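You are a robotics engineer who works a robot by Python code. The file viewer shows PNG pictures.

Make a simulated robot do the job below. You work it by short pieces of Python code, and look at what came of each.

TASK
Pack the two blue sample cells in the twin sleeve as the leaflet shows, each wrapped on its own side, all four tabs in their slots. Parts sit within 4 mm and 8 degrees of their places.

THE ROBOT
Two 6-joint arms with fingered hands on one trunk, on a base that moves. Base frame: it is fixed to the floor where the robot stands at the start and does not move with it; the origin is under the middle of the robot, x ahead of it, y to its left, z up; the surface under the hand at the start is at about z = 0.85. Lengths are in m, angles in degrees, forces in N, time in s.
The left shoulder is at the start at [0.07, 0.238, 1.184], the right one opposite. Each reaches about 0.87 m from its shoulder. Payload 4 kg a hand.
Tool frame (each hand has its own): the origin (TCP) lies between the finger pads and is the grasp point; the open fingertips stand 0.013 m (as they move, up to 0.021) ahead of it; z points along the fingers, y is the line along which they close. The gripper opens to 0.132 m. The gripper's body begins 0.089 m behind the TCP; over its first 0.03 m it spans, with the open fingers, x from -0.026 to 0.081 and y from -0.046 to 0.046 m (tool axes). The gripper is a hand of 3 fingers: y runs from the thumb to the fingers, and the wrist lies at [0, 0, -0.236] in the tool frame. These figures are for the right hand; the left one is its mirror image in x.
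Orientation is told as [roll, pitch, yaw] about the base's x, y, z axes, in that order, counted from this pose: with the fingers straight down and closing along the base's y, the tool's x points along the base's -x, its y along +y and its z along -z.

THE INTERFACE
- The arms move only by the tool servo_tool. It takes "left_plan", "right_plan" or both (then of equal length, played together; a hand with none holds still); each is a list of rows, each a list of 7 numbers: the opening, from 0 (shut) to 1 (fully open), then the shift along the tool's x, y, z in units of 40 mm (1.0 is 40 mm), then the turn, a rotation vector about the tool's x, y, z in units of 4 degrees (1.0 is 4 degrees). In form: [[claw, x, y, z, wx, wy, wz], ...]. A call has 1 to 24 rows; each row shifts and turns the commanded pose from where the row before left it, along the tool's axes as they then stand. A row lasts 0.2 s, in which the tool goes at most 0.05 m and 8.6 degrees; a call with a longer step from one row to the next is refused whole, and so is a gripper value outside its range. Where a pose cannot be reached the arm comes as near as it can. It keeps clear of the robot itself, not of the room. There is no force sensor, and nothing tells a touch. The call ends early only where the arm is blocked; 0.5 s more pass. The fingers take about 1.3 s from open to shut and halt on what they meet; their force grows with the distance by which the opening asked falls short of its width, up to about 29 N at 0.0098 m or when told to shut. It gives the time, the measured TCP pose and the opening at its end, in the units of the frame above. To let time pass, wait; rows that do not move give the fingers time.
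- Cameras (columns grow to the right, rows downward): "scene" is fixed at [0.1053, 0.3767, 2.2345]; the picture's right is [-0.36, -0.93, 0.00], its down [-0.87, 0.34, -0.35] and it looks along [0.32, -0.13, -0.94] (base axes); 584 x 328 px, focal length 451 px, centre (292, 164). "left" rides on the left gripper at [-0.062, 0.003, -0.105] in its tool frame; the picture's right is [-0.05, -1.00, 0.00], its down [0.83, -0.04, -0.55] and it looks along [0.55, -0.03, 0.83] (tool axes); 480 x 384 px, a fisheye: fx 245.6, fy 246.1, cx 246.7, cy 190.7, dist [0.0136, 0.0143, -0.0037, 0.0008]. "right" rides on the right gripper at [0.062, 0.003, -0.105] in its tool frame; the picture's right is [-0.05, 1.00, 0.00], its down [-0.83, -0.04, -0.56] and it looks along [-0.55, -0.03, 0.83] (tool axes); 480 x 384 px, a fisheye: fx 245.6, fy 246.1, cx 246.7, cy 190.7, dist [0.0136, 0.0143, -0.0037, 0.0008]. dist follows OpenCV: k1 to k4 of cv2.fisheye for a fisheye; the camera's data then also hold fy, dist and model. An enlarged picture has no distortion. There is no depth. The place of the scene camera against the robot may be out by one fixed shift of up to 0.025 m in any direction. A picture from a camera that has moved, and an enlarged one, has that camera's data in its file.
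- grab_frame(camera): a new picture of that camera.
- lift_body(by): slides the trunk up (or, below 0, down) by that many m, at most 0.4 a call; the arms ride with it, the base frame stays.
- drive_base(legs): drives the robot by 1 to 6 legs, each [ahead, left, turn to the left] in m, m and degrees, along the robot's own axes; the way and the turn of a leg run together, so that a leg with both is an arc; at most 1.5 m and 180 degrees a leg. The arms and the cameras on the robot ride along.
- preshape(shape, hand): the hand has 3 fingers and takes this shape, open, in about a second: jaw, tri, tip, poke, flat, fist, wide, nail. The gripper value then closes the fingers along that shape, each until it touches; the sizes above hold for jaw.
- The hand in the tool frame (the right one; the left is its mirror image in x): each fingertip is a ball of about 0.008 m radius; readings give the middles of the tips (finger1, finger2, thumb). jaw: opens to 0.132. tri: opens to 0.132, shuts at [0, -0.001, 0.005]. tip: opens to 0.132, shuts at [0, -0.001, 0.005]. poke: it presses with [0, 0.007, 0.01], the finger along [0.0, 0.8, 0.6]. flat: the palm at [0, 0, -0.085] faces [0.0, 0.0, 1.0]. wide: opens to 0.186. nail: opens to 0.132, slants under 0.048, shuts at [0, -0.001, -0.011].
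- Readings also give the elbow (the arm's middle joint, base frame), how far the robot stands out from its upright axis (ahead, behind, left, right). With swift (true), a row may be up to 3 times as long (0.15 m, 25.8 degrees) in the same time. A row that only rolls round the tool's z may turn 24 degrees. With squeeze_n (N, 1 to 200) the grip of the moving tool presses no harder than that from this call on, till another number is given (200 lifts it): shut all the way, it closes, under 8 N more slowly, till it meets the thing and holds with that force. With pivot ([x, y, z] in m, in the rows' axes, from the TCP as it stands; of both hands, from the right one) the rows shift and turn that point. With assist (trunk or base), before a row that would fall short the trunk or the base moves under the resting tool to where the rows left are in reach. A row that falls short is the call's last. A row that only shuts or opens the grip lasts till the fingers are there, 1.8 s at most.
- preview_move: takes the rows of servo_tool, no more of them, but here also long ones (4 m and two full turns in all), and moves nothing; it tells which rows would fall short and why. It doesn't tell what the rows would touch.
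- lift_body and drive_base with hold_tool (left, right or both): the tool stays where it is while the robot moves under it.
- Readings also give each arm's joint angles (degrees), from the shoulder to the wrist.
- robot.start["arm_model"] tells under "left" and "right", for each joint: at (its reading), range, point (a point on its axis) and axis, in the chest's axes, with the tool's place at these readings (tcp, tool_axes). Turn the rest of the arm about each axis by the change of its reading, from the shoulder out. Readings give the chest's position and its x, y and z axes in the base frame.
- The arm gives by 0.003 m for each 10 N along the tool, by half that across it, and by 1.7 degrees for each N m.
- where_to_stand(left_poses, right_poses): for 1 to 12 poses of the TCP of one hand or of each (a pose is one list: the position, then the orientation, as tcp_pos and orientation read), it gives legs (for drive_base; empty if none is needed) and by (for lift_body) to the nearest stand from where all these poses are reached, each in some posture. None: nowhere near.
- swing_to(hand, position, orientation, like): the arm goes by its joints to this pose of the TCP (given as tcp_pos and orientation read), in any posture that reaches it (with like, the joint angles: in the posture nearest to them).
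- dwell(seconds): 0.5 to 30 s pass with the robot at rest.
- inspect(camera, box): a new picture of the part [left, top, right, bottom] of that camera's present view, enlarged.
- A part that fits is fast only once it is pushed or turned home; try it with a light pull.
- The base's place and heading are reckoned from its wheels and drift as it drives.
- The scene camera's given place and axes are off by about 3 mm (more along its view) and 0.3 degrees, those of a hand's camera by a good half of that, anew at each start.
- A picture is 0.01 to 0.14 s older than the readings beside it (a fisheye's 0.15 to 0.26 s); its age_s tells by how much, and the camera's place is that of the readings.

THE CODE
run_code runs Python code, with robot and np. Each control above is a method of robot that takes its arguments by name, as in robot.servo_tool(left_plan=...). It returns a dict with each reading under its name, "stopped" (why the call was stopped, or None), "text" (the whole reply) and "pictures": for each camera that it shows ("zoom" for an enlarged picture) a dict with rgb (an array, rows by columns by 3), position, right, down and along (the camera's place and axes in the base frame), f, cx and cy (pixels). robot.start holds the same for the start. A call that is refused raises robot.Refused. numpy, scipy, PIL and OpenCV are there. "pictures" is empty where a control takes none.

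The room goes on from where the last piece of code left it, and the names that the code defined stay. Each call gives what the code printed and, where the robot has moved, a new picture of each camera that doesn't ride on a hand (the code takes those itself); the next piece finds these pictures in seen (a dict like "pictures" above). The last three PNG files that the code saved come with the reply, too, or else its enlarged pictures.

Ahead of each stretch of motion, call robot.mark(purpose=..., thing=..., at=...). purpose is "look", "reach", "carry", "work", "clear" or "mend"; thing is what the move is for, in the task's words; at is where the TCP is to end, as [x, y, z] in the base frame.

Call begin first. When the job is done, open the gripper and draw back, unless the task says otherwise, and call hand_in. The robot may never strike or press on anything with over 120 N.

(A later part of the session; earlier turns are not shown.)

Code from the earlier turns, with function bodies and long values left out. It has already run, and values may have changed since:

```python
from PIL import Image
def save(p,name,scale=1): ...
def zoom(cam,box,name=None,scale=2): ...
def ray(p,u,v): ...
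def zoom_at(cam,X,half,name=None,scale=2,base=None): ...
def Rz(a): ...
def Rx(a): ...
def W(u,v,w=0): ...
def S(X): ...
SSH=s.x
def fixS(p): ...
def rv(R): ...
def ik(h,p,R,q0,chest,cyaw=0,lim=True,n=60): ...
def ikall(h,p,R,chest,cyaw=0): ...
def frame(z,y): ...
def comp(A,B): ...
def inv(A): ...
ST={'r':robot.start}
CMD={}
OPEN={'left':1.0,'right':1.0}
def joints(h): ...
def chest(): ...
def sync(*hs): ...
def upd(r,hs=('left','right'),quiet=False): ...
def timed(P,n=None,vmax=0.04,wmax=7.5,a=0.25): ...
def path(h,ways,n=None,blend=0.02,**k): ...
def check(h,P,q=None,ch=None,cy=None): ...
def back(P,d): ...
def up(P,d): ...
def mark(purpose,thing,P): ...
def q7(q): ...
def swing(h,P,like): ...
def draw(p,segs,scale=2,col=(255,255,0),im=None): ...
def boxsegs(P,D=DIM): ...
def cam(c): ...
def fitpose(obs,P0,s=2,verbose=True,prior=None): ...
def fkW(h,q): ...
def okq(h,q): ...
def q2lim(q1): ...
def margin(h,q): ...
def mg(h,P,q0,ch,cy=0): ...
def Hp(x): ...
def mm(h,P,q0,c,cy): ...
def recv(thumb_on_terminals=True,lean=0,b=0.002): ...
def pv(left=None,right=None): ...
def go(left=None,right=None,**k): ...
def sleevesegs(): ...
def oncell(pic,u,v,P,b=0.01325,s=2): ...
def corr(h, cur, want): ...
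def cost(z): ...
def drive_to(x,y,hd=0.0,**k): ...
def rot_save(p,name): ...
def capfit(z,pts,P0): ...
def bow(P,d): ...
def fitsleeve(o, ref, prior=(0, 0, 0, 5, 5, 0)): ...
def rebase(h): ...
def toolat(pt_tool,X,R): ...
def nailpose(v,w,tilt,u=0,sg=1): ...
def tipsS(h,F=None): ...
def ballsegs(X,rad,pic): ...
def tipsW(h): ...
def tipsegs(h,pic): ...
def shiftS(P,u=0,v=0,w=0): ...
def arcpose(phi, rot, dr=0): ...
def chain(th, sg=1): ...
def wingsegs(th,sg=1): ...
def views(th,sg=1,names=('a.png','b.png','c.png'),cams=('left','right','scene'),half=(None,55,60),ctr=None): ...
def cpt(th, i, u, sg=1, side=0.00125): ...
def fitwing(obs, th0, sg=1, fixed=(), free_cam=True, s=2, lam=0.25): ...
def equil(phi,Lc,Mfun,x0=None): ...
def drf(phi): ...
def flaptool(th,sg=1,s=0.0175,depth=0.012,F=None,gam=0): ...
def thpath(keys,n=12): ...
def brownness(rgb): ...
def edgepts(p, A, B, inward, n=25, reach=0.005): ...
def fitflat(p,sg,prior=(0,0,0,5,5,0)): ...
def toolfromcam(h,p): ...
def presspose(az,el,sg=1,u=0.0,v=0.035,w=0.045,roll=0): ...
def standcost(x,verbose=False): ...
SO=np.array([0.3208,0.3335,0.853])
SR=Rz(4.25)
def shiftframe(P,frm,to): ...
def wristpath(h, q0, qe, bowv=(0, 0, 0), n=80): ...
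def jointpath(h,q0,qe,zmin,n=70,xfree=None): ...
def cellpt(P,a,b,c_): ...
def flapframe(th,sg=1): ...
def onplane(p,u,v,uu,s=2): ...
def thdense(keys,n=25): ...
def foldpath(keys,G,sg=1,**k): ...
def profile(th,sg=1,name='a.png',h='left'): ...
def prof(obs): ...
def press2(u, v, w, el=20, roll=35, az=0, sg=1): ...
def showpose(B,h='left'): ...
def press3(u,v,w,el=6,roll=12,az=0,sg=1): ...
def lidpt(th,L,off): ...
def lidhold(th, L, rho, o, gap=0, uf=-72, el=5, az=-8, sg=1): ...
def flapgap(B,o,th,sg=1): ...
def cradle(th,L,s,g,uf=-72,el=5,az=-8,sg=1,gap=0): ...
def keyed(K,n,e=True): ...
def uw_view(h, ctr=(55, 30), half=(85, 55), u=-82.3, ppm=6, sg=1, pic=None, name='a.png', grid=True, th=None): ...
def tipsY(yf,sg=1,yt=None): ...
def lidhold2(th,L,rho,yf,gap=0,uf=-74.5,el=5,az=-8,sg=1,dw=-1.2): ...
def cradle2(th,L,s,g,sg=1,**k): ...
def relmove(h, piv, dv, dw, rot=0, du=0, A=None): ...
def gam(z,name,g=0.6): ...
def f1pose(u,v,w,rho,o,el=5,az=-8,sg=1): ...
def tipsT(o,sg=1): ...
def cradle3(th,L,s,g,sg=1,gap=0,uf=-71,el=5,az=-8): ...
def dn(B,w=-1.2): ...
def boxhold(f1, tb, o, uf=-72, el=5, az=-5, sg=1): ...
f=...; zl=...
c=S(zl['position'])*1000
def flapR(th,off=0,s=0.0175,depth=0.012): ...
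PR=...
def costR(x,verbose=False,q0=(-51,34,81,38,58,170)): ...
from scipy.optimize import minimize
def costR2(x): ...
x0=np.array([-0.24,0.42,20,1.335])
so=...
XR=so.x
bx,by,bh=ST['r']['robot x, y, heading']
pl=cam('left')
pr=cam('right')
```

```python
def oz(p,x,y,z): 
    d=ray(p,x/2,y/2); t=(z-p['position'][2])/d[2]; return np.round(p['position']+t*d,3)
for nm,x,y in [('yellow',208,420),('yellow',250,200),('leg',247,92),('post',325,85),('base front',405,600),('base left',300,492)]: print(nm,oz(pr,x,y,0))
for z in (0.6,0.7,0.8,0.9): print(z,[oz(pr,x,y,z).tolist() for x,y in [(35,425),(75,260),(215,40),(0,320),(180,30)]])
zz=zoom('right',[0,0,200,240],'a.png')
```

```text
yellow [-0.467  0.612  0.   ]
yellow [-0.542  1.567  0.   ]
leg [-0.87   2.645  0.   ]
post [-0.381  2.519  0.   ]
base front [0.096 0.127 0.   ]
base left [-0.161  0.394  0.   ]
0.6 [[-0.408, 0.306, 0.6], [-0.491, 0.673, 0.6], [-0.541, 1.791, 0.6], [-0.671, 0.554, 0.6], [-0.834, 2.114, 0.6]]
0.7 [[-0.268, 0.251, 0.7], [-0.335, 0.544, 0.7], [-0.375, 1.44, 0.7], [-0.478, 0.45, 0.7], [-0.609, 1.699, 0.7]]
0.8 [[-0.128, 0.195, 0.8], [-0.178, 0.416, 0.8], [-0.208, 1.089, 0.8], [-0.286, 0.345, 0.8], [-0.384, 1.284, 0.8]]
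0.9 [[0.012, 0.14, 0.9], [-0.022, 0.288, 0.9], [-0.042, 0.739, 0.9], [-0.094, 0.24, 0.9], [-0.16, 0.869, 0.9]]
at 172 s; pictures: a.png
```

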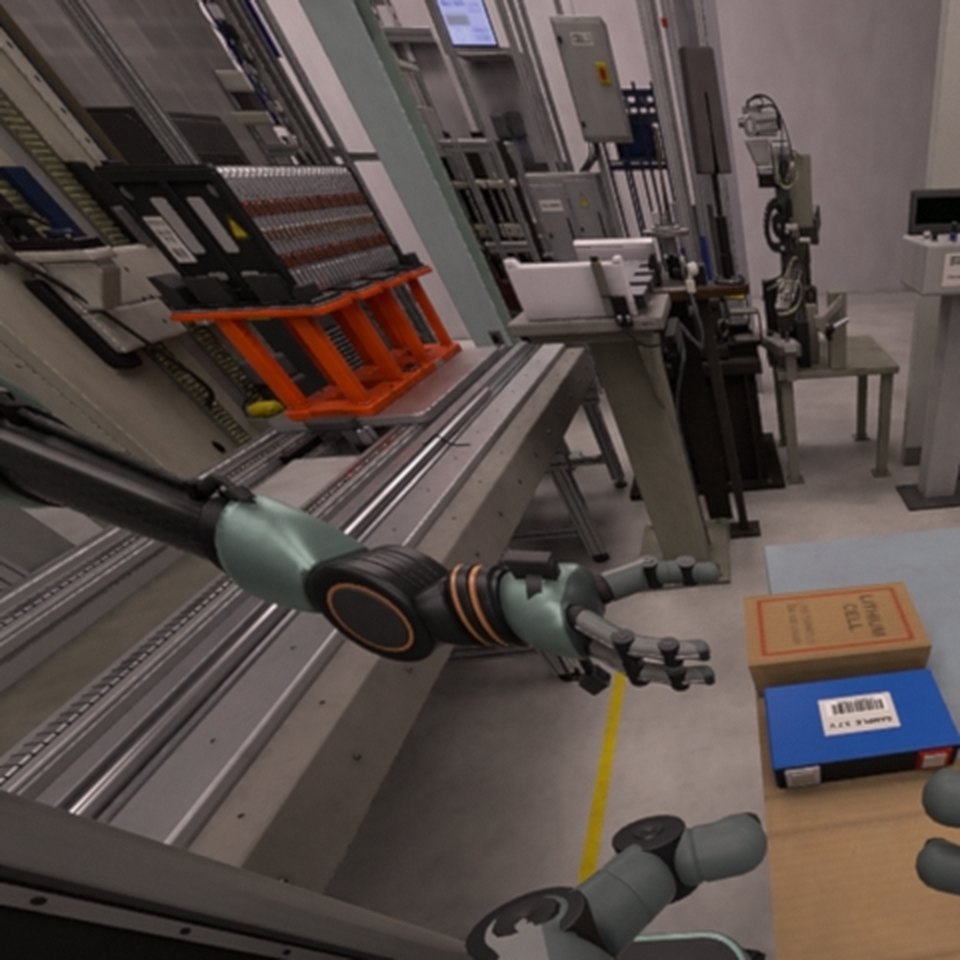

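```python
print([oz(zz,x,y,0).tolist() for x,y in [(570,680),(600,558),(620,485)]])
PR[0]=shiftS(flapR((0,0,0),12),-45,0,0); PR[1]=flapR((0,0,0),12)
def costR2(x): return costR(x)+1e5*max(0,-0.17-x[0])**2
x0=np.array([-0.165,0.46,15,1.335])
so=minimize(costR2,x0,method='Nelder-Mead',options=dict(maxfev=200,initial_simplex=x0+np.r_[np.zeros((1,4)),np.diag([0.01,0.03,4,0.02])]))
print(so.x,costR(so.x,True)); XR=so.x
for du in (0,0.14):
    z=SR@np.array([np.cos(np.radians(70)),0,-np.sin(np.radians(70))]); R=frame(z,SR[:,1]); p=W(-0.092+du,0,0.025)
    print(du,[(np.round(q).tolist(),round(margin('right',q),1)) for q,m in ikall('right',p,R,np.array([XR[0],XR[1],XR[3]]),XR[2])])
for h in ('left','right'):
    loc=Rz(bh).T@(CMD[h][0]-[bx,by,0])
    print(h,np.round(loc,3),[np.round(np.array([bx+(XR[0]-bx)*s,by+(XR[1]-by)*s,0])+Rz(bh+(XR[2]-bh)*s)@loc,3).tolist() for s in (0.25,0.5,0.75,1)])
print(ST['r']['left_elbow'],ST['r']['right_elbow'])
```

```text
[[-0.748, 1.561, 0.0], [-0.844, 2.607, 0.0], [-0.922, 3.608, 0.0]]
[-44.  31.  77.  37.  54. 169.] 1.4
[-38.  32.  76.  37.  49. 170.] 1.2
[-52.  43. 100.  62.  47. 113.] 6.8
[-58.  43. 119.  75.  45.  54.] 4.2
[-52.  19. 125.  63.  27.  11.] 6.8
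[-48.  -1. 121.  27.  19.   0.] 8.1
[-46.  -5. 116.  17.  21. -45.] 4.6
[-43.  -7. 108.  11.  26. -88.] 2.7
[ -64.   45.  127.   76.   40. -119.] 1.1
[ -56.   41.  125.   79.   33. -127.] 4.8
[ -52.   31.  119.   64.   26. -123.] 7.1
[-47.  10. 118.  31.  16. -93.] 9.4
[-43.   3. 108.   9.  20. -84.] 11.5
[-0.1786  0.4656 13.62    1.3395] 89.33162244634296
0 [([-22.0, -9.0, 130.0, -10.0, -87.0, -87.0], np.float64(1.0)), ([-22.0, -9.0, 130.0, 170.0, 87.0, 93.0], np.float64(-3.2))]
0.14 [([3.0, 0.0, 107.0, -3.0, -90.0, -81.0], np.float64(9.9))]
left [0.31  0.277 0.9  ] [[0.165, 0.494, 0.9], [0.13, 0.6, 0.9], [0.094, 0.705, 0.9], [0.057, 0.808, 0.9]]
right [ 0.419 -0.011  1.003] [[0.286, 0.21, 1.003], [0.27, 0.325, 1.003], [0.252, 0.439, 1.003], [0.232, 0.553, 1.003]]
[-0.2845, 0.4086, 1.1232] [-0.0157, -0.1028, 1.0084]
at 172 s; pictures: none, as the robot has not moved
```

```python
XR=np.array([-0.205,0.445,17.5,1.328]); print(costR(XR,True))
cc=np.array([XR[0],XR[1],XR[3]])
PRE=shiftS(flapR((0,0,0),12),-75,0,45); qe,e=ik('right',*PRE,[-44,31,77,40,54,167],cc,XR[2]); print(np.round(qe,1),e,margin('right',qe),fkW('right',qe)[0])
PJ=jointpath('right',joints('right'),qe,0.89)
P=timed([CMD['right']]+PJ[1:],vmax=0.045,wmax=8.3); print(len(P))
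for B in P[::3]:
    pts=[B[0]+B[1]@np.array(t) for t in ([0,.05,.01],[0,-.05,.01],[.08,0,-.11],[0,0,-.236])]; print(np.round(B[0],3),np.round([p_[2] for p_ in pts],3),np.round([p_[0] for p_ in pts],3))
Q=check('right',P); print(np.round(Q[:,4]))
pv(right=P)
```

```text
[-46.  32.  82.  45.  53. 163.] 4.4
[-40.  33.  80.  45.  48. 163.] 4.4
[-54.  45. 103.  70.  50. 106.] 6.0
[-58.  45. 121.  83.  49.  48.] 4.0
[-51.  19. 127.  74.  29.   1.] 7.5
[-46.  -2. 123.  41.  18. -15.] 7.1
[-44.  -6. 118.  29.  19. -58.] 3.7
[-41.  -8. 110.  21.  24. -98.] 1.8
[ -64.   46.  130.   84.   43. -126.] 1.2
[ -56.   43.  127.   88.   36. -135.] 5.0
[ -51.   32.  121.   76.   28. -134.] 7.3
[ -46.   10.  120.   50.   15. -111.] 10.0
[-42.   2. 110.  23.  17. -97.] 11.8
60.20472687853214
[-58.1  37.8  94.1  55.4  56.5 155.8] 1.934341410714936e-06 3.9526505105651886 [ 0.1267 -0.3881  0.8969]
[[0.3, 0.094, 1.004], [0.292, 0.04, 0.968], [0.273, -0.02, 0.954], [0.249, -0.087, 0.942], [0.221, -0.165, 0.927], [0.19, -0.249, 0.913], [0.158, -0.327, 0.903]] [-50.  28. 128.  57.  -6.  89.]
24
[0.301 0.095 1.002] [0.999 0.996 1.123 1.107] [0.351 0.252 0.293 0.282]
[0.299 0.077 0.988] [0.982 0.986 1.109 1.094] [0.35  0.253 0.289 0.253]
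[0.29  0.032 0.965] [0.951 0.97  1.084 1.071] [0.334 0.255 0.273 0.184]
[ 0.271 -0.027  0.953] [0.931 0.966 1.066 1.052] [0.302 0.253 0.24  0.111]
[ 0.245 -0.099  0.94 ] [0.909 0.963 1.041 1.025] [0.261 0.246 0.193 0.045]
[ 0.21  -0.196  0.922] [0.883 0.955 1.001 0.984] [ 0.214  0.225  0.128 -0.015]
[ 0.165 -0.31   0.905] [0.859 0.948 0.952 0.934] [ 0.167  0.183  0.053 -0.068]
[ 0.132 -0.379  0.897] [0.849 0.946 0.918 0.901] [ 0.138  0.145  0.007 -0.097]
right n 24 min margin 3 at 18 [-60.  38. 107.  56.  42. 134.] end [-58.  38.  94.  55.  57. 156.] max dq 10.0 err 0.0000
[-99. -98. -95. -91. -85. -78. -71. -63. -54. -45. -36. -26. -16.  -5.   5.  15.  25.  34.  42.  48.  52.  55.  56.  57.]
right every row is in reach
at 172 s; pictures: scene
```

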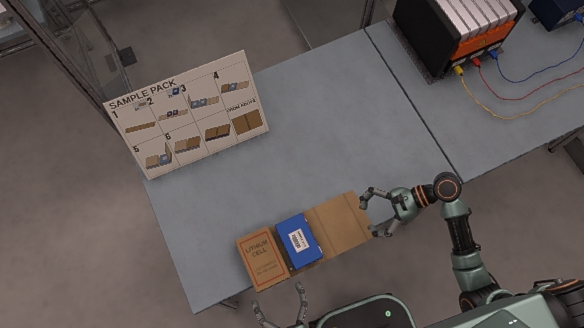

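```python
XR=np.array([-0.21,0.452,17.5,1.328])
robot.mark(purpose='reach',thing='end flap of the right wing',at=[float(x) for x in PRE[0]])
r=robot.preshape(shape='jaw',hand='right'); upd(r,('right',)); OPEN['right']=1.0
r=go(right=P,ro=[0.3]*len(P))
if not r['stopped'] and abs(joints('right')[4]-56)<8:
    r=drive_to(XR[0],XR[1],XR[2]); sync()
    print(joints('right'),CMD['right'][0],PRE[0],chest())
    pr=cam('right'); Image.fromarray(draw(pr,wingsegs((0,0,0),-1)+wingsegs((90,90,90),1))).save('a.png')
    zs=fixS(zoom_at('scene',W(-0.04,-0.2,0.0),70)); Image.fromarray(draw(zs,wingsegs((0,0,0),-1))).save('b.png')
```

```text
t 173.2 stopped: None chest [-0.1199, 0.1132, 1.3281]
  right [0.3014 0.0935 1.0018] [4.4, 63.4, -89.8] w 0.1288 err mm [ 0.3 -2.5 -1.2] deg [-0.1 -0.  -0.1] q [  2.  -5. 112.  60. -99.  19.]
t 179.2 stopped: None chest [-0.1213, 0.1107, 1.3278]
  right [ 0.1283 -0.3892  0.8955] [-90.2, 12.1, 74.9] w 0.0387 err mm [ 1.6 -1.1 -1.4] deg [-0.1 -0.2 -0.1] q [-58.  38.  94.  55.  57. 156.]
t 182.1 stopped: None chest [-0.2665, 0.4277, 1.3269]
  left [-0.0524  0.7912  0.9036] [-25.8, 83.6, 173.6] w 0.1112 err mm [0.4 6.8 3.5] deg [-0.2 -0.2  0.8] q [ -55.   10.  113.   21.   28. -105.]
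  right [0.1332 0.0346 0.8947] [-90.1, 12.0, 93.8] w 0.0387 err mm [ 9.1  8.4 -2.2] deg [ 0.  -0.1  0.3] q [-58.  38.  94.  55.  57. 156.]
[-0.2672, 0.4282, 17.1]
[-57.8  37.6  93.8  55.3  56.7 156. ] [0.1332 0.0346 0.8947] [0.1925 0.0525 0.8968] (array([-0.2665,  0.4277,  1.3269]), np.float64(17.271650623716592))
at 182 s; pictures: scene, a.png, b.png
```

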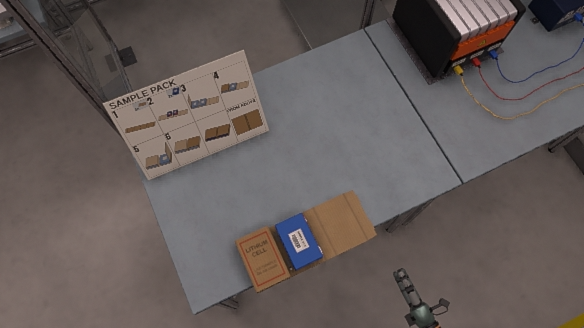

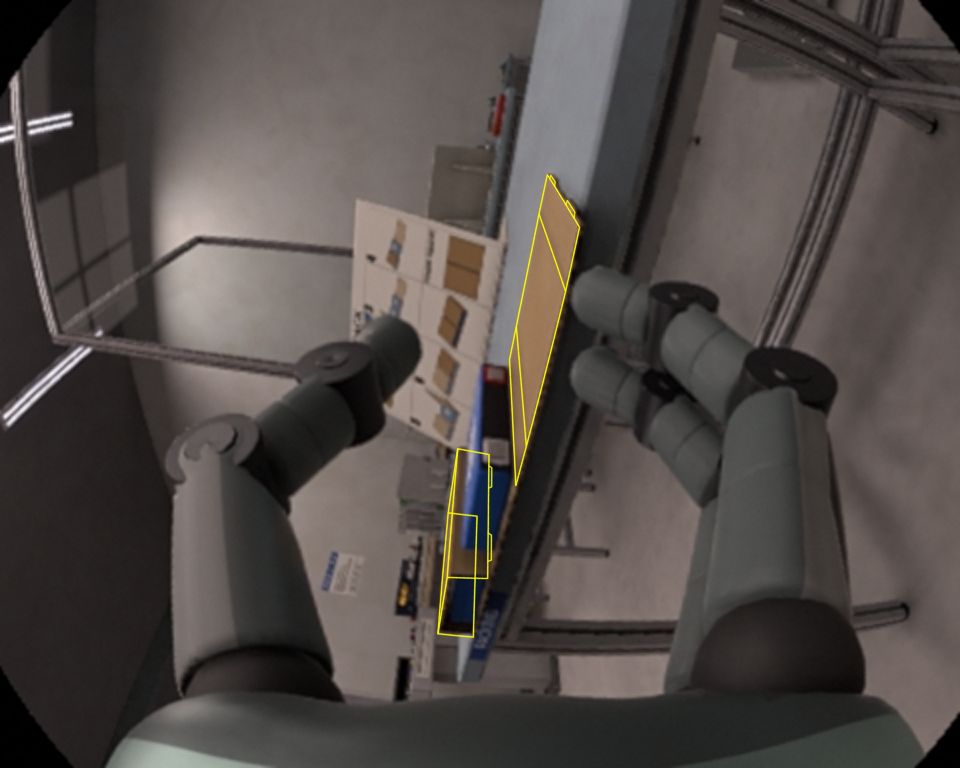

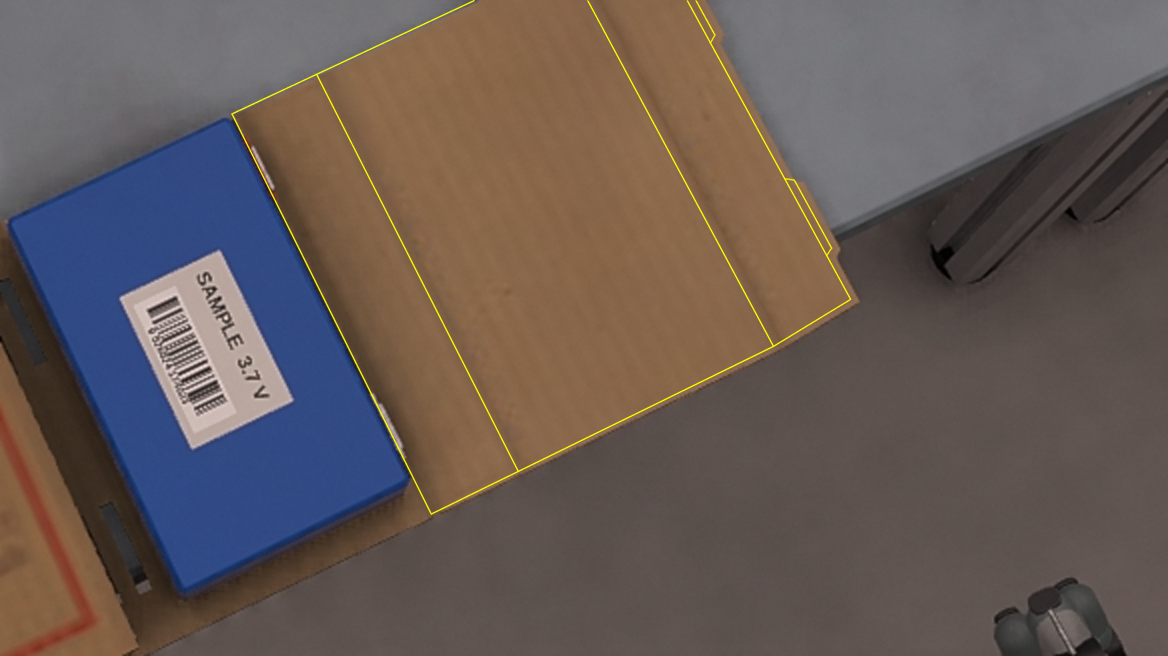

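```python
c,cy=chest(); print(costR([c[0],c[1],cy,c[2]],True))
zr=zoom_at('right',W(-0.06,-0.24,0.0),50); Image.fromarray(draw(zr,wingsegs((0,0,0),-1))).save('a.png')
zr2=zoom_at('right',W(-0.08,-0.04,0.015),45); Image.fromarray(draw(zr2,wingsegs((90,90,90),1)+wingsegs((0,0,0),-1))).save('b.png')
```

```text
[-38.  32.  81.  45.  45. 162.] 5.1
[-31.  32.  77.  43.  41. 163.] 4.5
[-43.  42. 101.  72.  40. 103.] 11.7
[-45.  41. 118.  89.  38.  40.] 10.6
[-38.  17. 123.  89.  23. -15.] 10.4
[-34.  -2. 119.  64.  13. -38.] 7.7
[-33.  -5. 114.  46.  14. -75.] 4.6
[ -31.   -7.  106.   31.   19. -109.] 2.8
[ -49.   42.  127.   96.   32. -138.] 8.3
[ -42.   38.  123.  101.   26. -149.] 10.5
[ -39.   29.  117.   88.   20. -148.] 12.2
[ -34.    9.  115.   74.   10. -135.] 14.2
[ -31.    2.  106.   32.   12. -107.] 11.8
30.410775405727833
at 182 s; pictures: a.png, b.png
```

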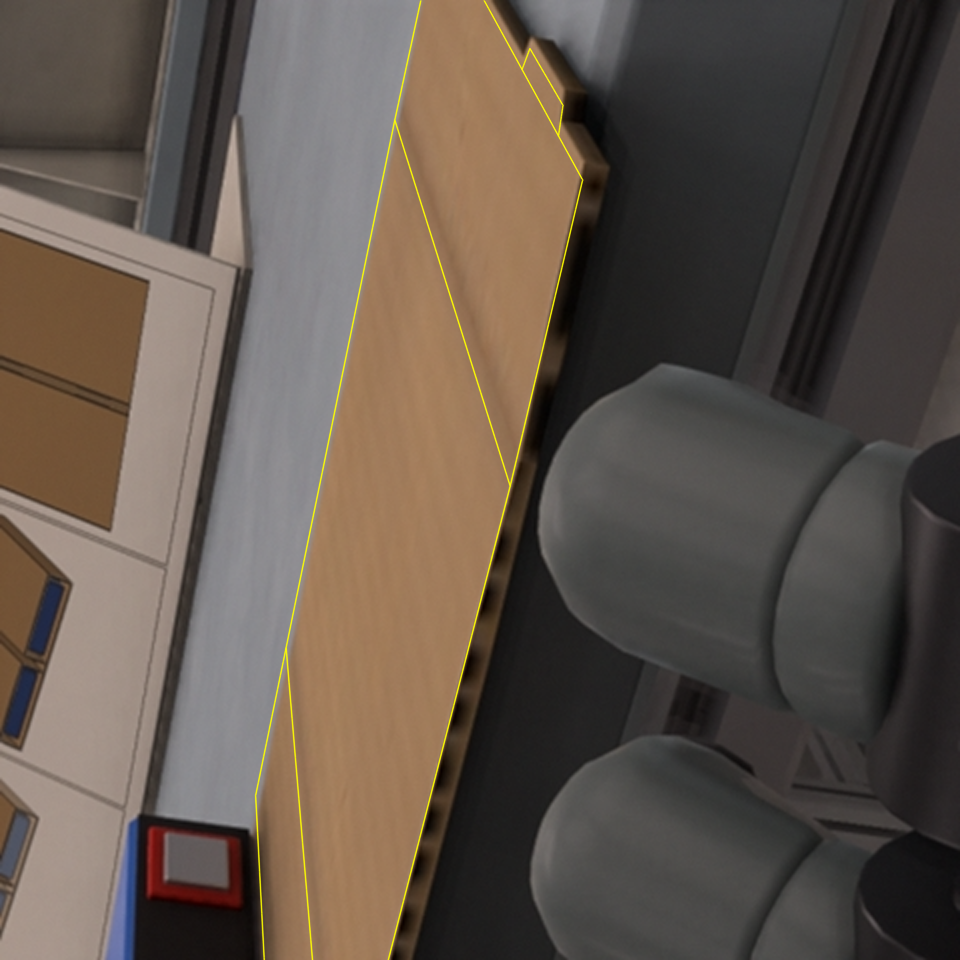

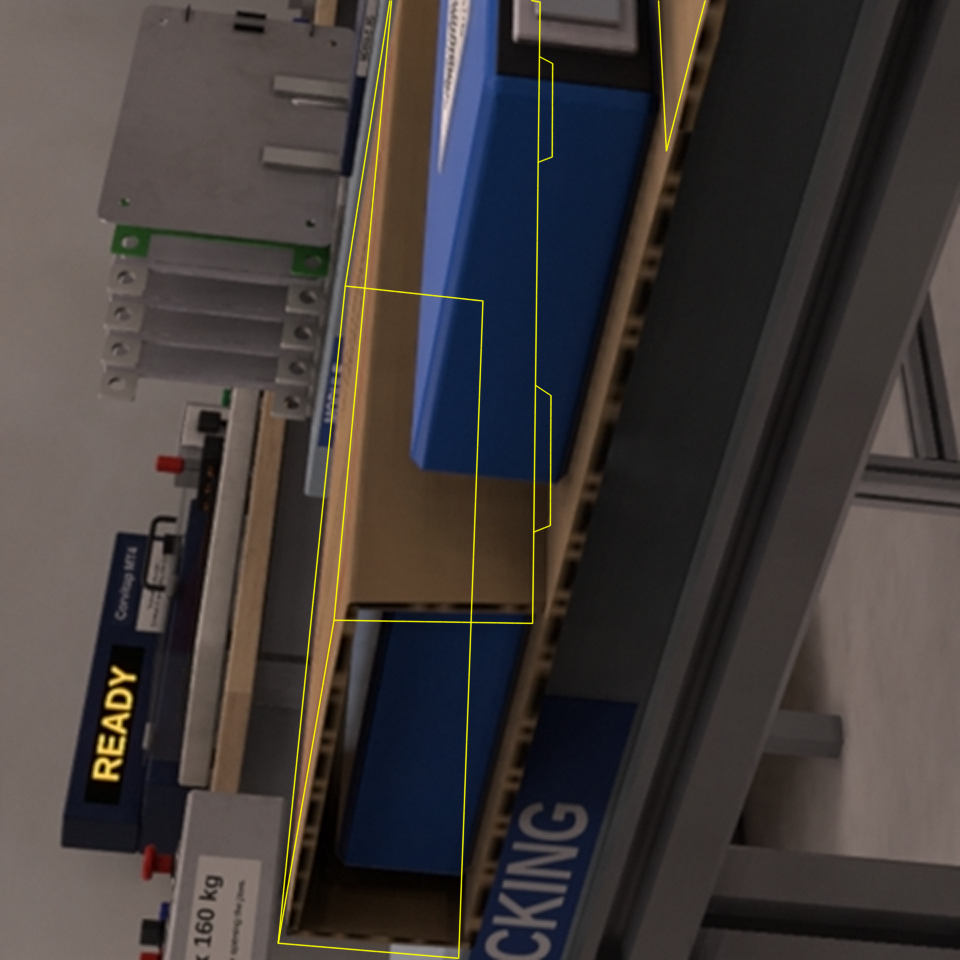

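```python
zr3=zoom_at('right',W(0.04,-0.28,0.0),25,'a.png')
obs=[(zr,589,168,(-79.3,-287.3,0)),(zr,609,170,(-79.3,-287.3,-2.5)),(zr,532,38,(-31,-290.3,0)),(zr,567,92,(-59.5,-290.3,0)),
 (zr2,352,603,(-82.3,5.05,35)),(zr2,532,605,(-79.3,5.05,0.3)),(zr2,286,930,(-82.3,113.2,35))]
F=fitsleeve(obs,(-80,-140,0),prior=(0,0,0,1,1,0)); print(F[0]-SO,np.degrees(rv(F[1]@SR.T)))
Image.fromarray(draw(zr3,wingsegs((0,0,0),-1))).save('a.png')
```

```text
shift [ 1.8  -0.88 -1.69 -0.01 -0.16 -0.21] res [0.2 0.2 0.2 0.2 1.7 2.  0.3]
[ 0.0023 -0.0011 -0.0015] [-0.0121 -0.1575 -0.2134]
at 182 s; pictures: a.png
```

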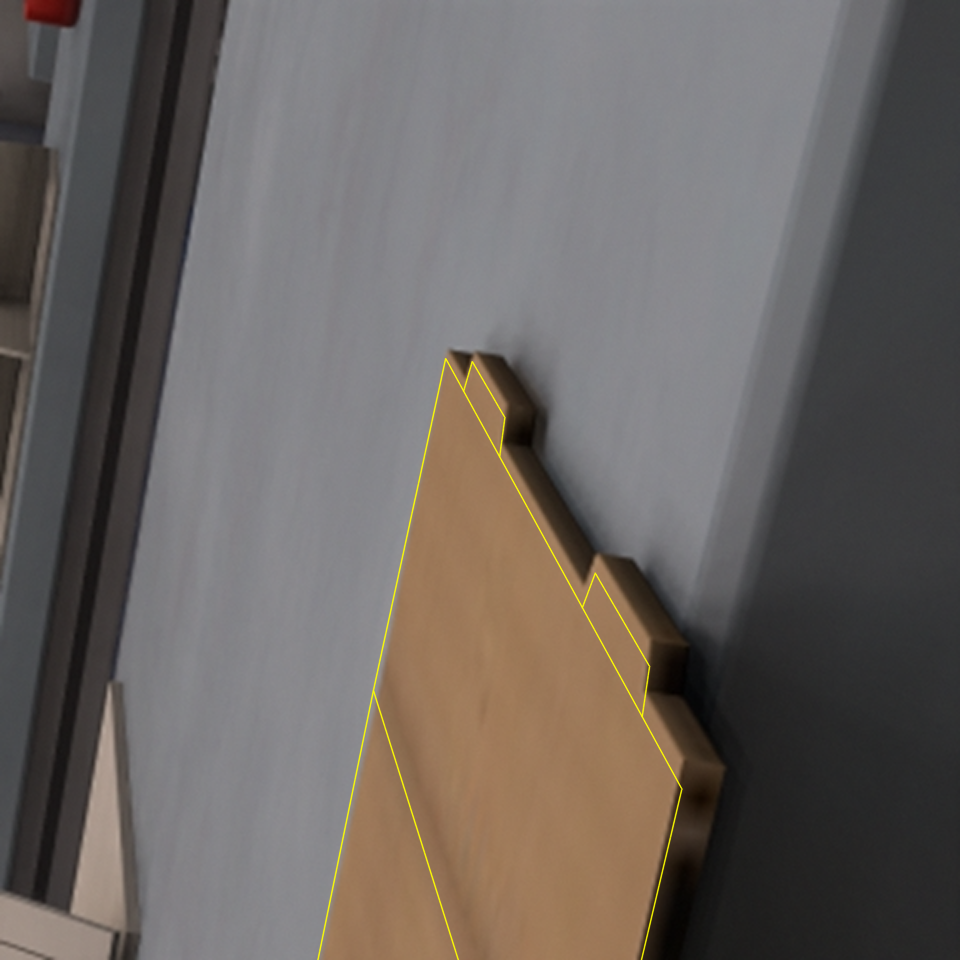

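```python
dS=np.array([0.002,-0.0011,0]); SO=SO+dS; SR=Rz(4.1); SSH=SSH+dS
G0=flapR((0,0,0),12,depth=0.011)
P=path('right',[shiftS(G0,-38,0,2),G0],blend=0.025,vmax=0.025,wmax=6); print(len(P))
for B in P: print(np.round([S(B[0]+B[1]@t)*1000 for t in tipsT(0.24,-1)]).tolist())
check('right',P)
if pv(right=P):
    mark('reach','end flap of the right wing',G0); r=go(right=P,ro=[0.24]*len(P))
    print(ST['r']['right_fingertips']); print(tipsS('right'))
    zr=zoom('right',[160,90,340,270]); Image.fromarray(draw(zr,wingsegs((0,0,0),-1))).save('a.png')
    zs=fixS(zoom_at('scene',W(-0.07,-0.27,0.0),25)); Image.fromarray(draw(zs,wingsegs((0,0,0),-1))).save('b.png')
```

```text
8
[[-201.0, -300.0, 19.0], [-201.0, -276.0, 14.0], [-202.0, -278.0, 64.0]]
[[-183.0, -297.0, 11.0], [-183.0, -274.0, 6.0], [-184.0, -275.0, 56.0]]
[[-161.0, -294.0, 2.0], [-161.0, -271.0, -3.0], [-162.0, -273.0, 47.0]]
[[-139.0, -292.0, -7.0], [-139.0, -268.0, -12.0], [-140.0, -270.0, 38.0]]
[[-118.0, -289.0, -15.0], [-117.0, -265.0, -20.0], [-119.0, -267.0, 29.0]]
[[-94.0, -288.0, -20.0], [-94.0, -264.0, -25.0], [-95.0, -266.0, 24.0]]
[[-75.0, -287.0, -22.0], [-75.0, -264.0, -27.0], [-76.0, -266.0, 23.0]]
[[-70.0, -287.0, -22.0], [-70.0, -264.0, -27.0], [-71.0, -266.0, 23.0]]
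right n 8 min margin 5 at 7 [-31.  32.  77.  44.  41. 163.] end [-31.  32.  77.  44.  41. 163.] max dq 5.0 err 0.0000
right every row is in reach
t 184.1 stopped: None chest [-0.2661, 0.4282, 1.3269]
  right [0.2667 0.0563 0.8532] [-90.1, 12.0, 93.8] w 0.0311 err mm [-0.8 -0.7  1.4] deg [ 0.  -0.1 -0.3] q [-31.  32.  78.  44.  42. 163.]
[[0.0122, 0.0238, 0.0056], [-0.0118, 0.0239, 0.0048], [-0.0002, -0.0254, 0.0036]]
[[ -70.1438 -288.2914  -20.5338]
 [ -70.8208 -264.833   -25.6229]
 [ -72.1126 -265.9232   25.0095]]
at 184 s; pictures: scene, a.png, b.png
```

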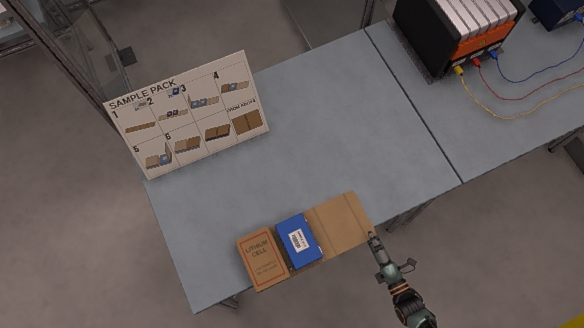

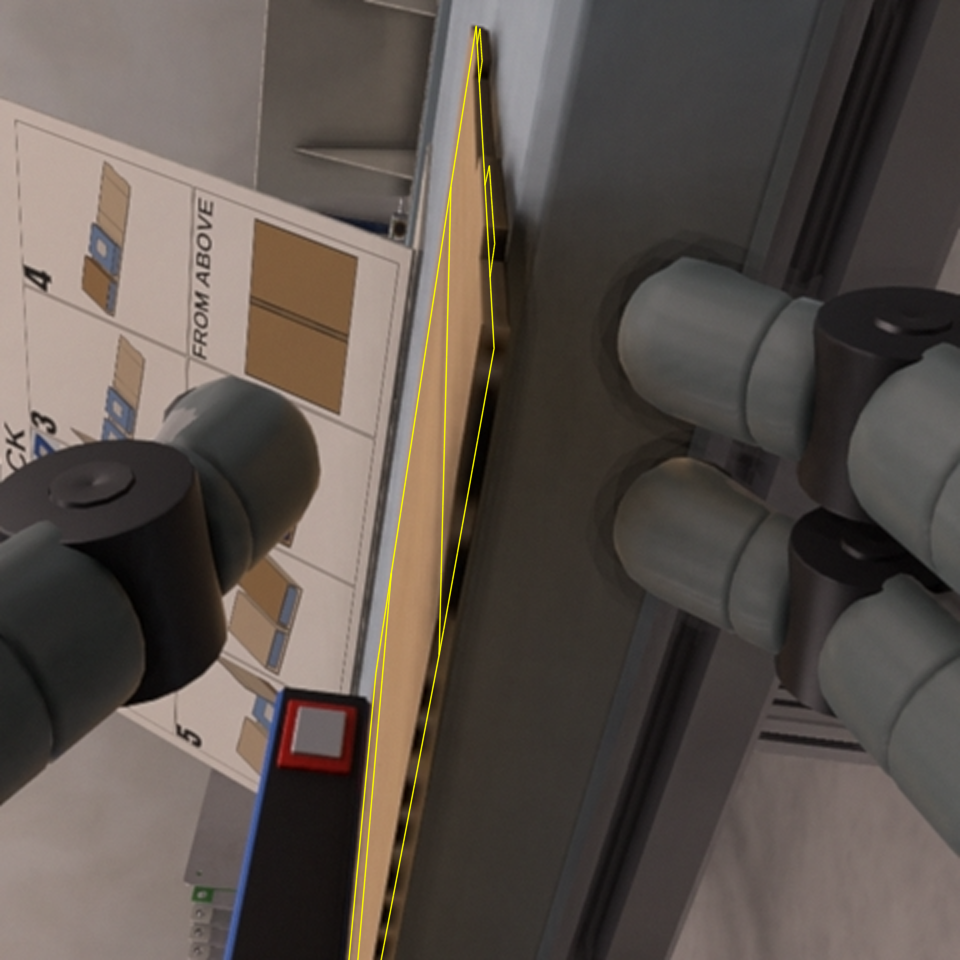

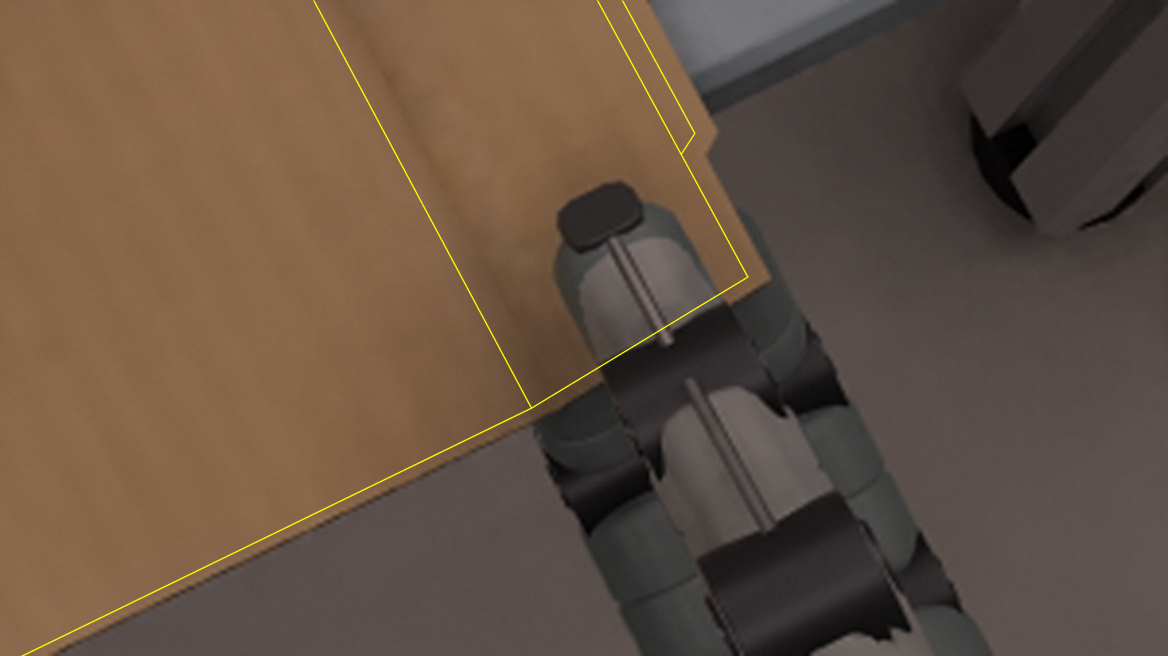

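```python
A=CMD['right']
mark('work','right wing of the twin sleeve',flapR((45,24,8),12,depth=0.011))
r=go(right=[A,A],ro=[0,0],squeeze_n=20)
print(ST['r']['right_fingertips']); print(tipsS('right'))
zr=zoom('right',[160,90,340,270]); Image.fromarray(draw(zr,wingsegs((0,0,0),-1))).save('a.png')
zs=fixS(zoom_at('scene',W(-0.07,-0.27,0.0),25)); Image.fromarray(draw(zs,wingsegs((0,0,0),-1))).save('b.png')
GR=comp(inv(flapframe((0,0,0),-1)),A); print(GR)
keys=[(0,0,0),(10,9,3),(25,17,6),(45,25,8)]
P=foldpath(keys,GR,sg=-1,vmax=0.025,wmax=7); check('right',P); pv(right=P)
```

```text
t 186.6 stopped: None chest [-0.2666, 0.4272, 1.3277]
  right [0.2678 0.0578 0.8519] [-90.1, 11.9, 93.8] w 0.0 err mm [0.3 0.8 0.1] deg [ 0.1 -0.1 -0.3] q [-31.  32.  78.  44.  42. 163.]
[[0.0121, 0.0085, 0.0066], [-0.0113, 0.0047, 0.0035], [-0.0003, -0.0082, 0.0039]]
[[ -67.9489 -283.5896   -6.911 ]
 [ -70.9315 -259.8941   -8.0231]
 [ -70.5964 -267.9994    6.8686]]
(array([-0.0748, -0.0175,  0.    ]), array([[ 0.    , -0.    ,  1.    ],
       [-0.9781, -0.2079,  0.    ],
       [ 0.2079, -0.9781, -0.    ]]))
right n 15 min margin 5 at 0 [-31.  32.  78.  44.  41. 162.] end [-44.  40. 118.  90.  38.  36.] max dq 11.0 err 0.0000
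right every row is in reach
at 187 s; pictures: scene, a.png, b.png
```

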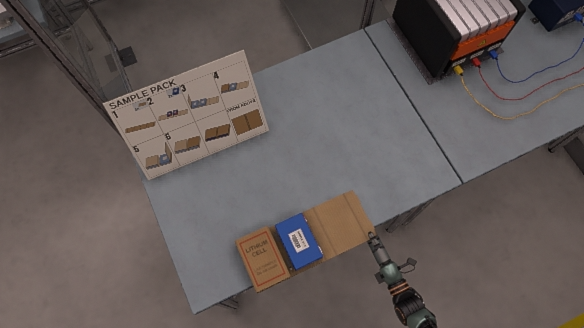

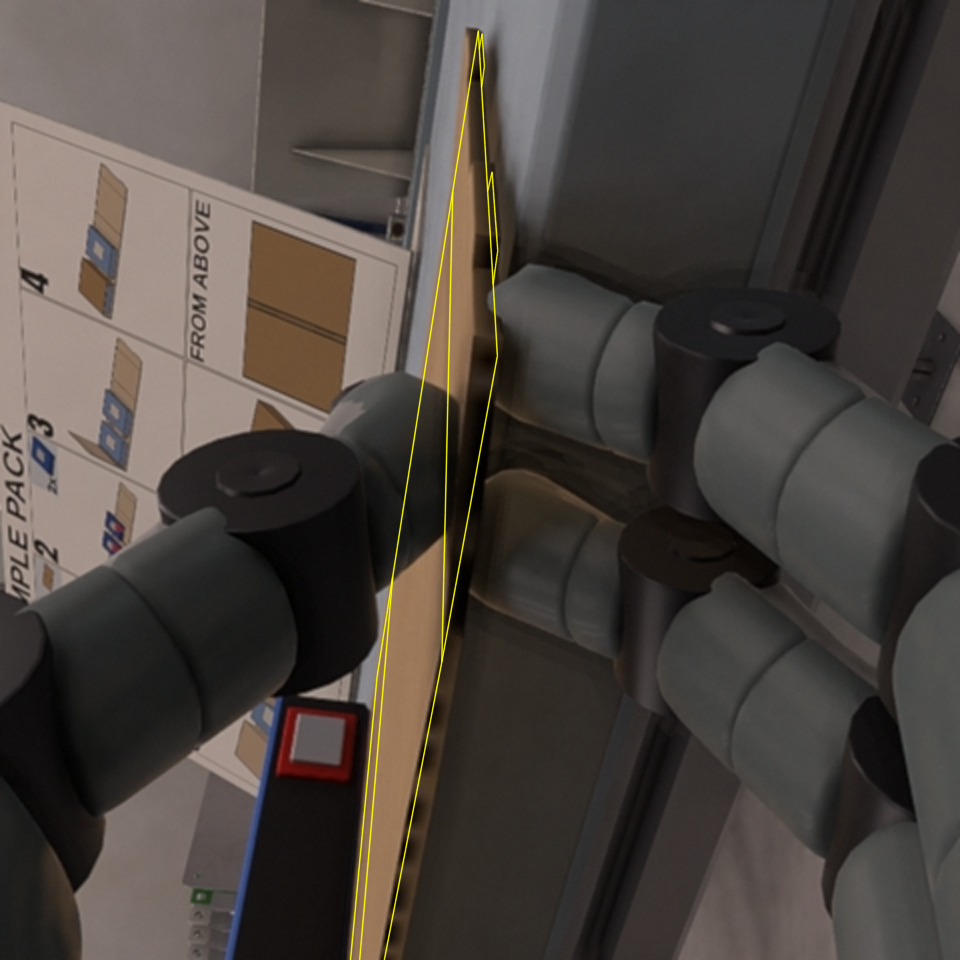

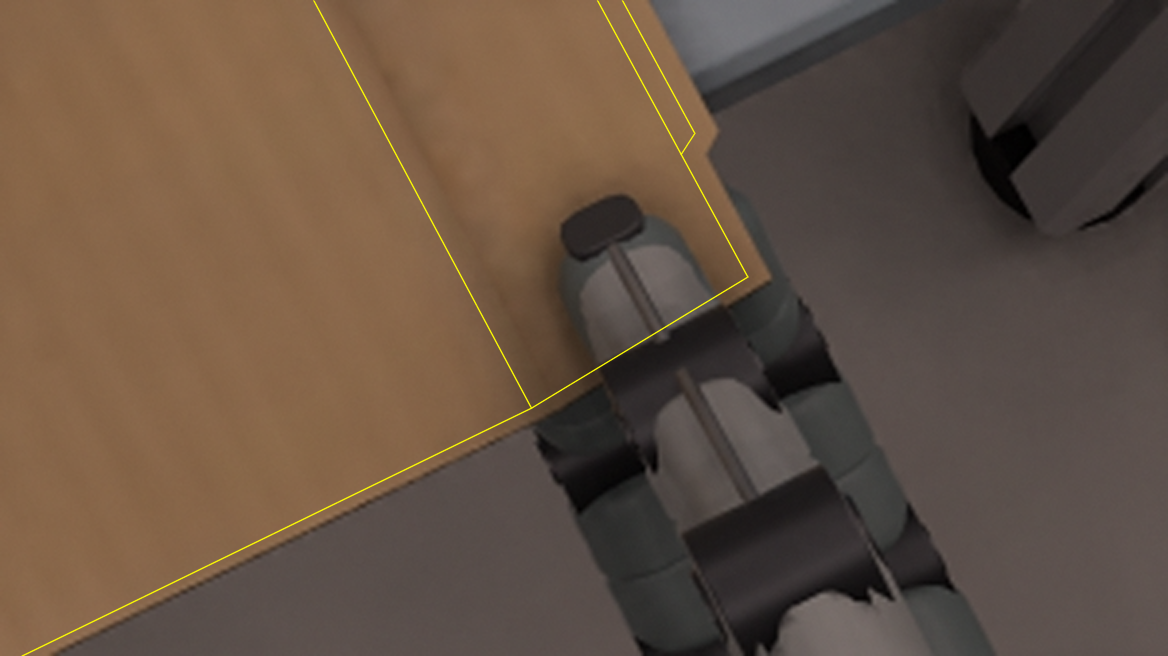

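```python
keys=[(0,0,0),(10,10,2),(25,19,4),(45,27,6),(70,33,8),(86,39,16)]
P=foldpath(keys,GR,sg=-1,vmax=0.027,wmax=7); Q=check('right',P); print(np.round(Q[:,3:6]).astype(int).tolist())
if pv(right=P):
    mark('work','right wing of the twin sleeve',P[-1]); r=go(right=P); TH=np.array(keys[-1],float)
    print(ST['r']['right_fingertips'],joints('right'))
    ps=views(TH,-1,names=('a.png','b.png'),cams=('right','scene'),half=(None,60))
```

```text
right n 27 min margin 5 at 0 [-31.  32.  77.  44.  41. 162.] end [-34.  -1. 118.  65.  14. -38.] max dq 12.0 err 0.0000
[[44, 41, 162], [44, 41, 161], [46, 41, 157], [49, 40, 151], [53, 40, 143], [58, 39, 133], [63, 39, 122], [68, 40, 110], [73, 40, 99], [77, 40, 87], [81, 40, 76], [84, 40, 65], [87, 40, 53], [89, 38, 42], [90, 36, 30], [91, 34, 19], [91, 31, 7], [91, 27, -4], [89, 24, -14], [86, 21, -22], [82, 18, -29], [78, 16, -33], [73, 15, -36], [69, 14, -37], [66, 14, -38], [65, 14, -38], [65, 14, -38]]
right every row is in reach
t 192.8 stopped: None chest [-0.2665, 0.4272, 1.3277]
  right [0.2488 0.2863 0.9857] [90.0, 27.3, -86.0] w 0.0 err mm [-2.3 -0.6  0.9] deg [ 0.3  0.  -0.1] q [-35.  -1. 119.  64.  14. -37.]
[[0.012, 0.0097, 0.0054], [-0.0113, 0.0047, 0.0035], [-0.0003, -0.0082, 0.0039]] [-35.3  -1.2 119.3  64.1  14.  -37.2]
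at 193 s; pictures: scene, a.png, b.png
```

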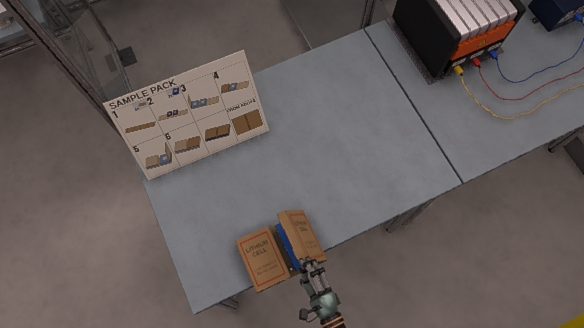

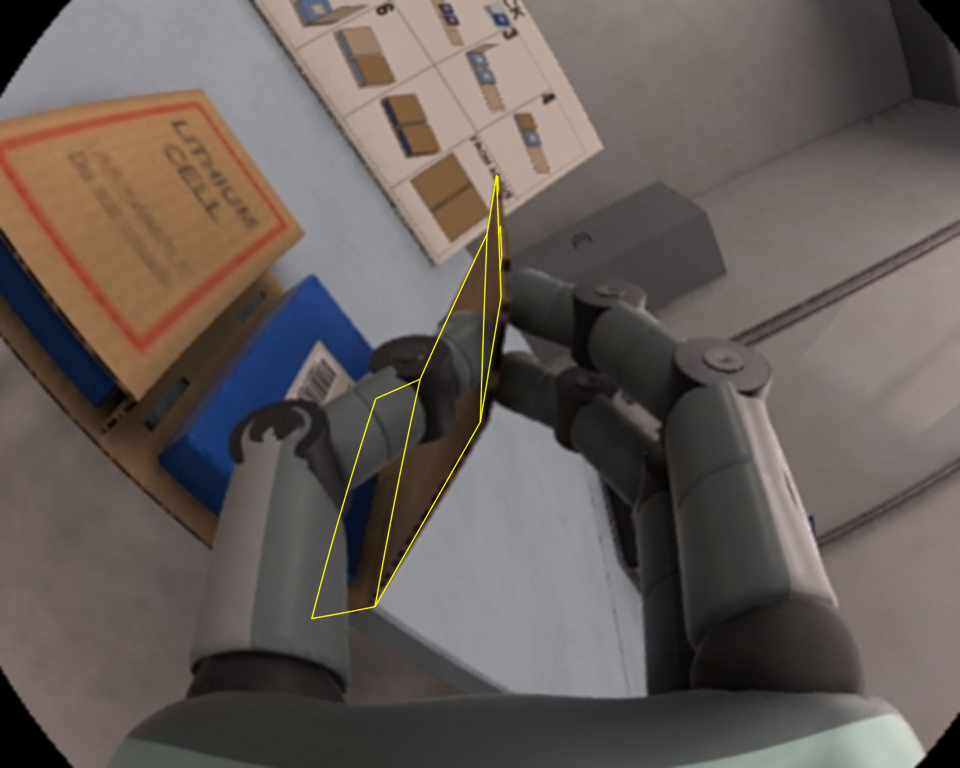

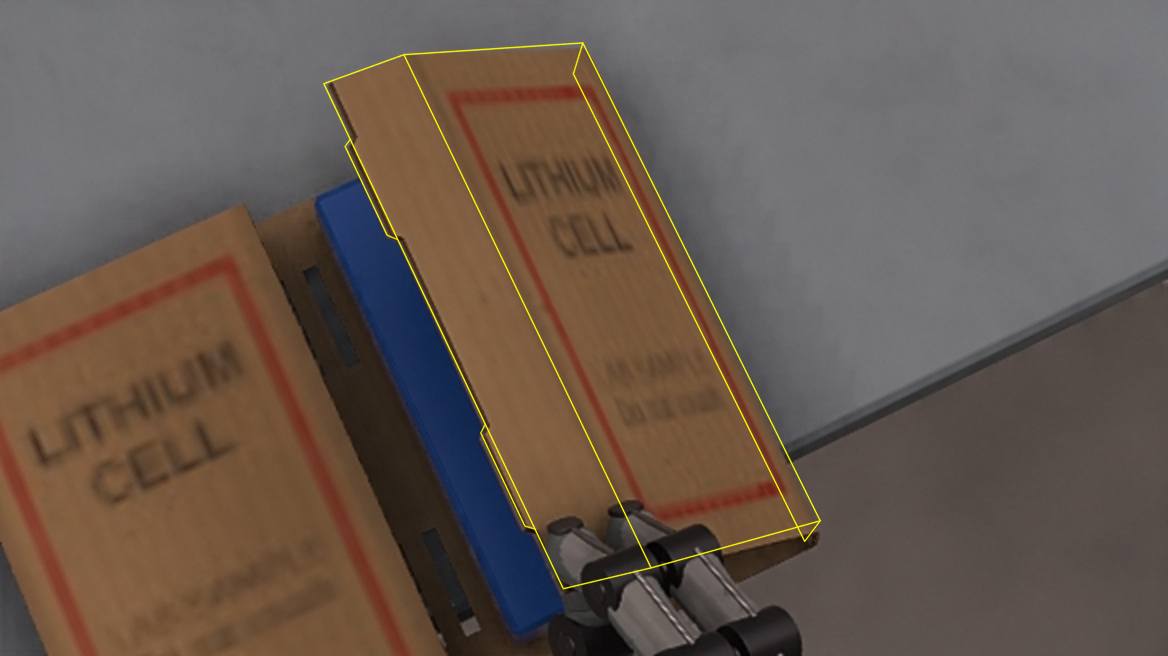

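```python
keys=[TH,(86,42,55),(86,50,90),(86,67,102)]
P=foldpath(keys,GR,sg=-1,vmax=0.025,wmax=7); Q=check('right',P); print(np.round(Q[:,3:6]).astype(int).tolist())
T=np.array(ST['r']['right_fingertips']); print(np.round([S(P[-1][0]+P[-1][1]@t)*1000 for t in T],1).tolist())
if pv(right=P):
    mark('work','right lid and end flap',P[-1]); r=go(right=P); TH=np.array(keys[-1],float)
    print(ST['r']['right_fingertips'],joints('right')); print(tipsS('right'))
    zl=zoom('right',[0,10,340,282]); f=uw_view('right',(50,42),(85,52),sg=-1,pic=zl,th=TH-[0,0,7])
    ps=views(TH-[0,0,7],-1,names=('b.png','c.png'),cams=('right','scene'),half=(None,60))
```

```text
right n 22 min margin 4 at 21 [ -30.   -6.  103.   31.   20. -121.] end [ -30.   -6.  103.   31.   20. -121.] max dq 5.0 err 0.0000
[[64, 14, -38], [64, 14, -40], [63, 14, -42], [62, 14, -46], [60, 14, -51], [58, 14, -56], [56, 14, -61], [54, 14, -66], [52, 14, -71], [50, 15, -76], [49, 15, -81], [47, 15, -86], [45, 16, -91], [44, 16, -97], [42, 16, -102], [39, 17, -106], [37, 18, -111], [34, 19, -115], [32, 19, -118], [31, 20, -120], [31, 20, -121], [31, 20, -121]]
[[-69.4, -5.5, 53.8], [-71.3, -11.7, 76.8], [-70.9, -24.0, 65.1]]
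right every row is in reach
t 197.4 stopped: None chest [-0.2657, 0.4293, 1.3281]
  right [0.2478 0.3128 0.9187] [94.1, -87.1, -89.8] w 0.0 err mm [-1.5  1.5  0.5] deg [-0.1 -0.2  0.2] q [ -31.   -6.  104.   30.   20. -120.]
[[0.0124, 0.008, 0.0049], [-0.0117, 0.0054, 0.0052], [0.0, -0.0073, 0.0032]] [ -30.7   -5.7  103.9   29.6   20.5 -120.1]
[[-71.2954  -5.5552  53.7373]
 [-71.0691  -9.3673  77.6763]
 [-72.9833 -21.4673  65.3432]]
at 197 s; pictures: scene, a.png, b.png, c.png
```

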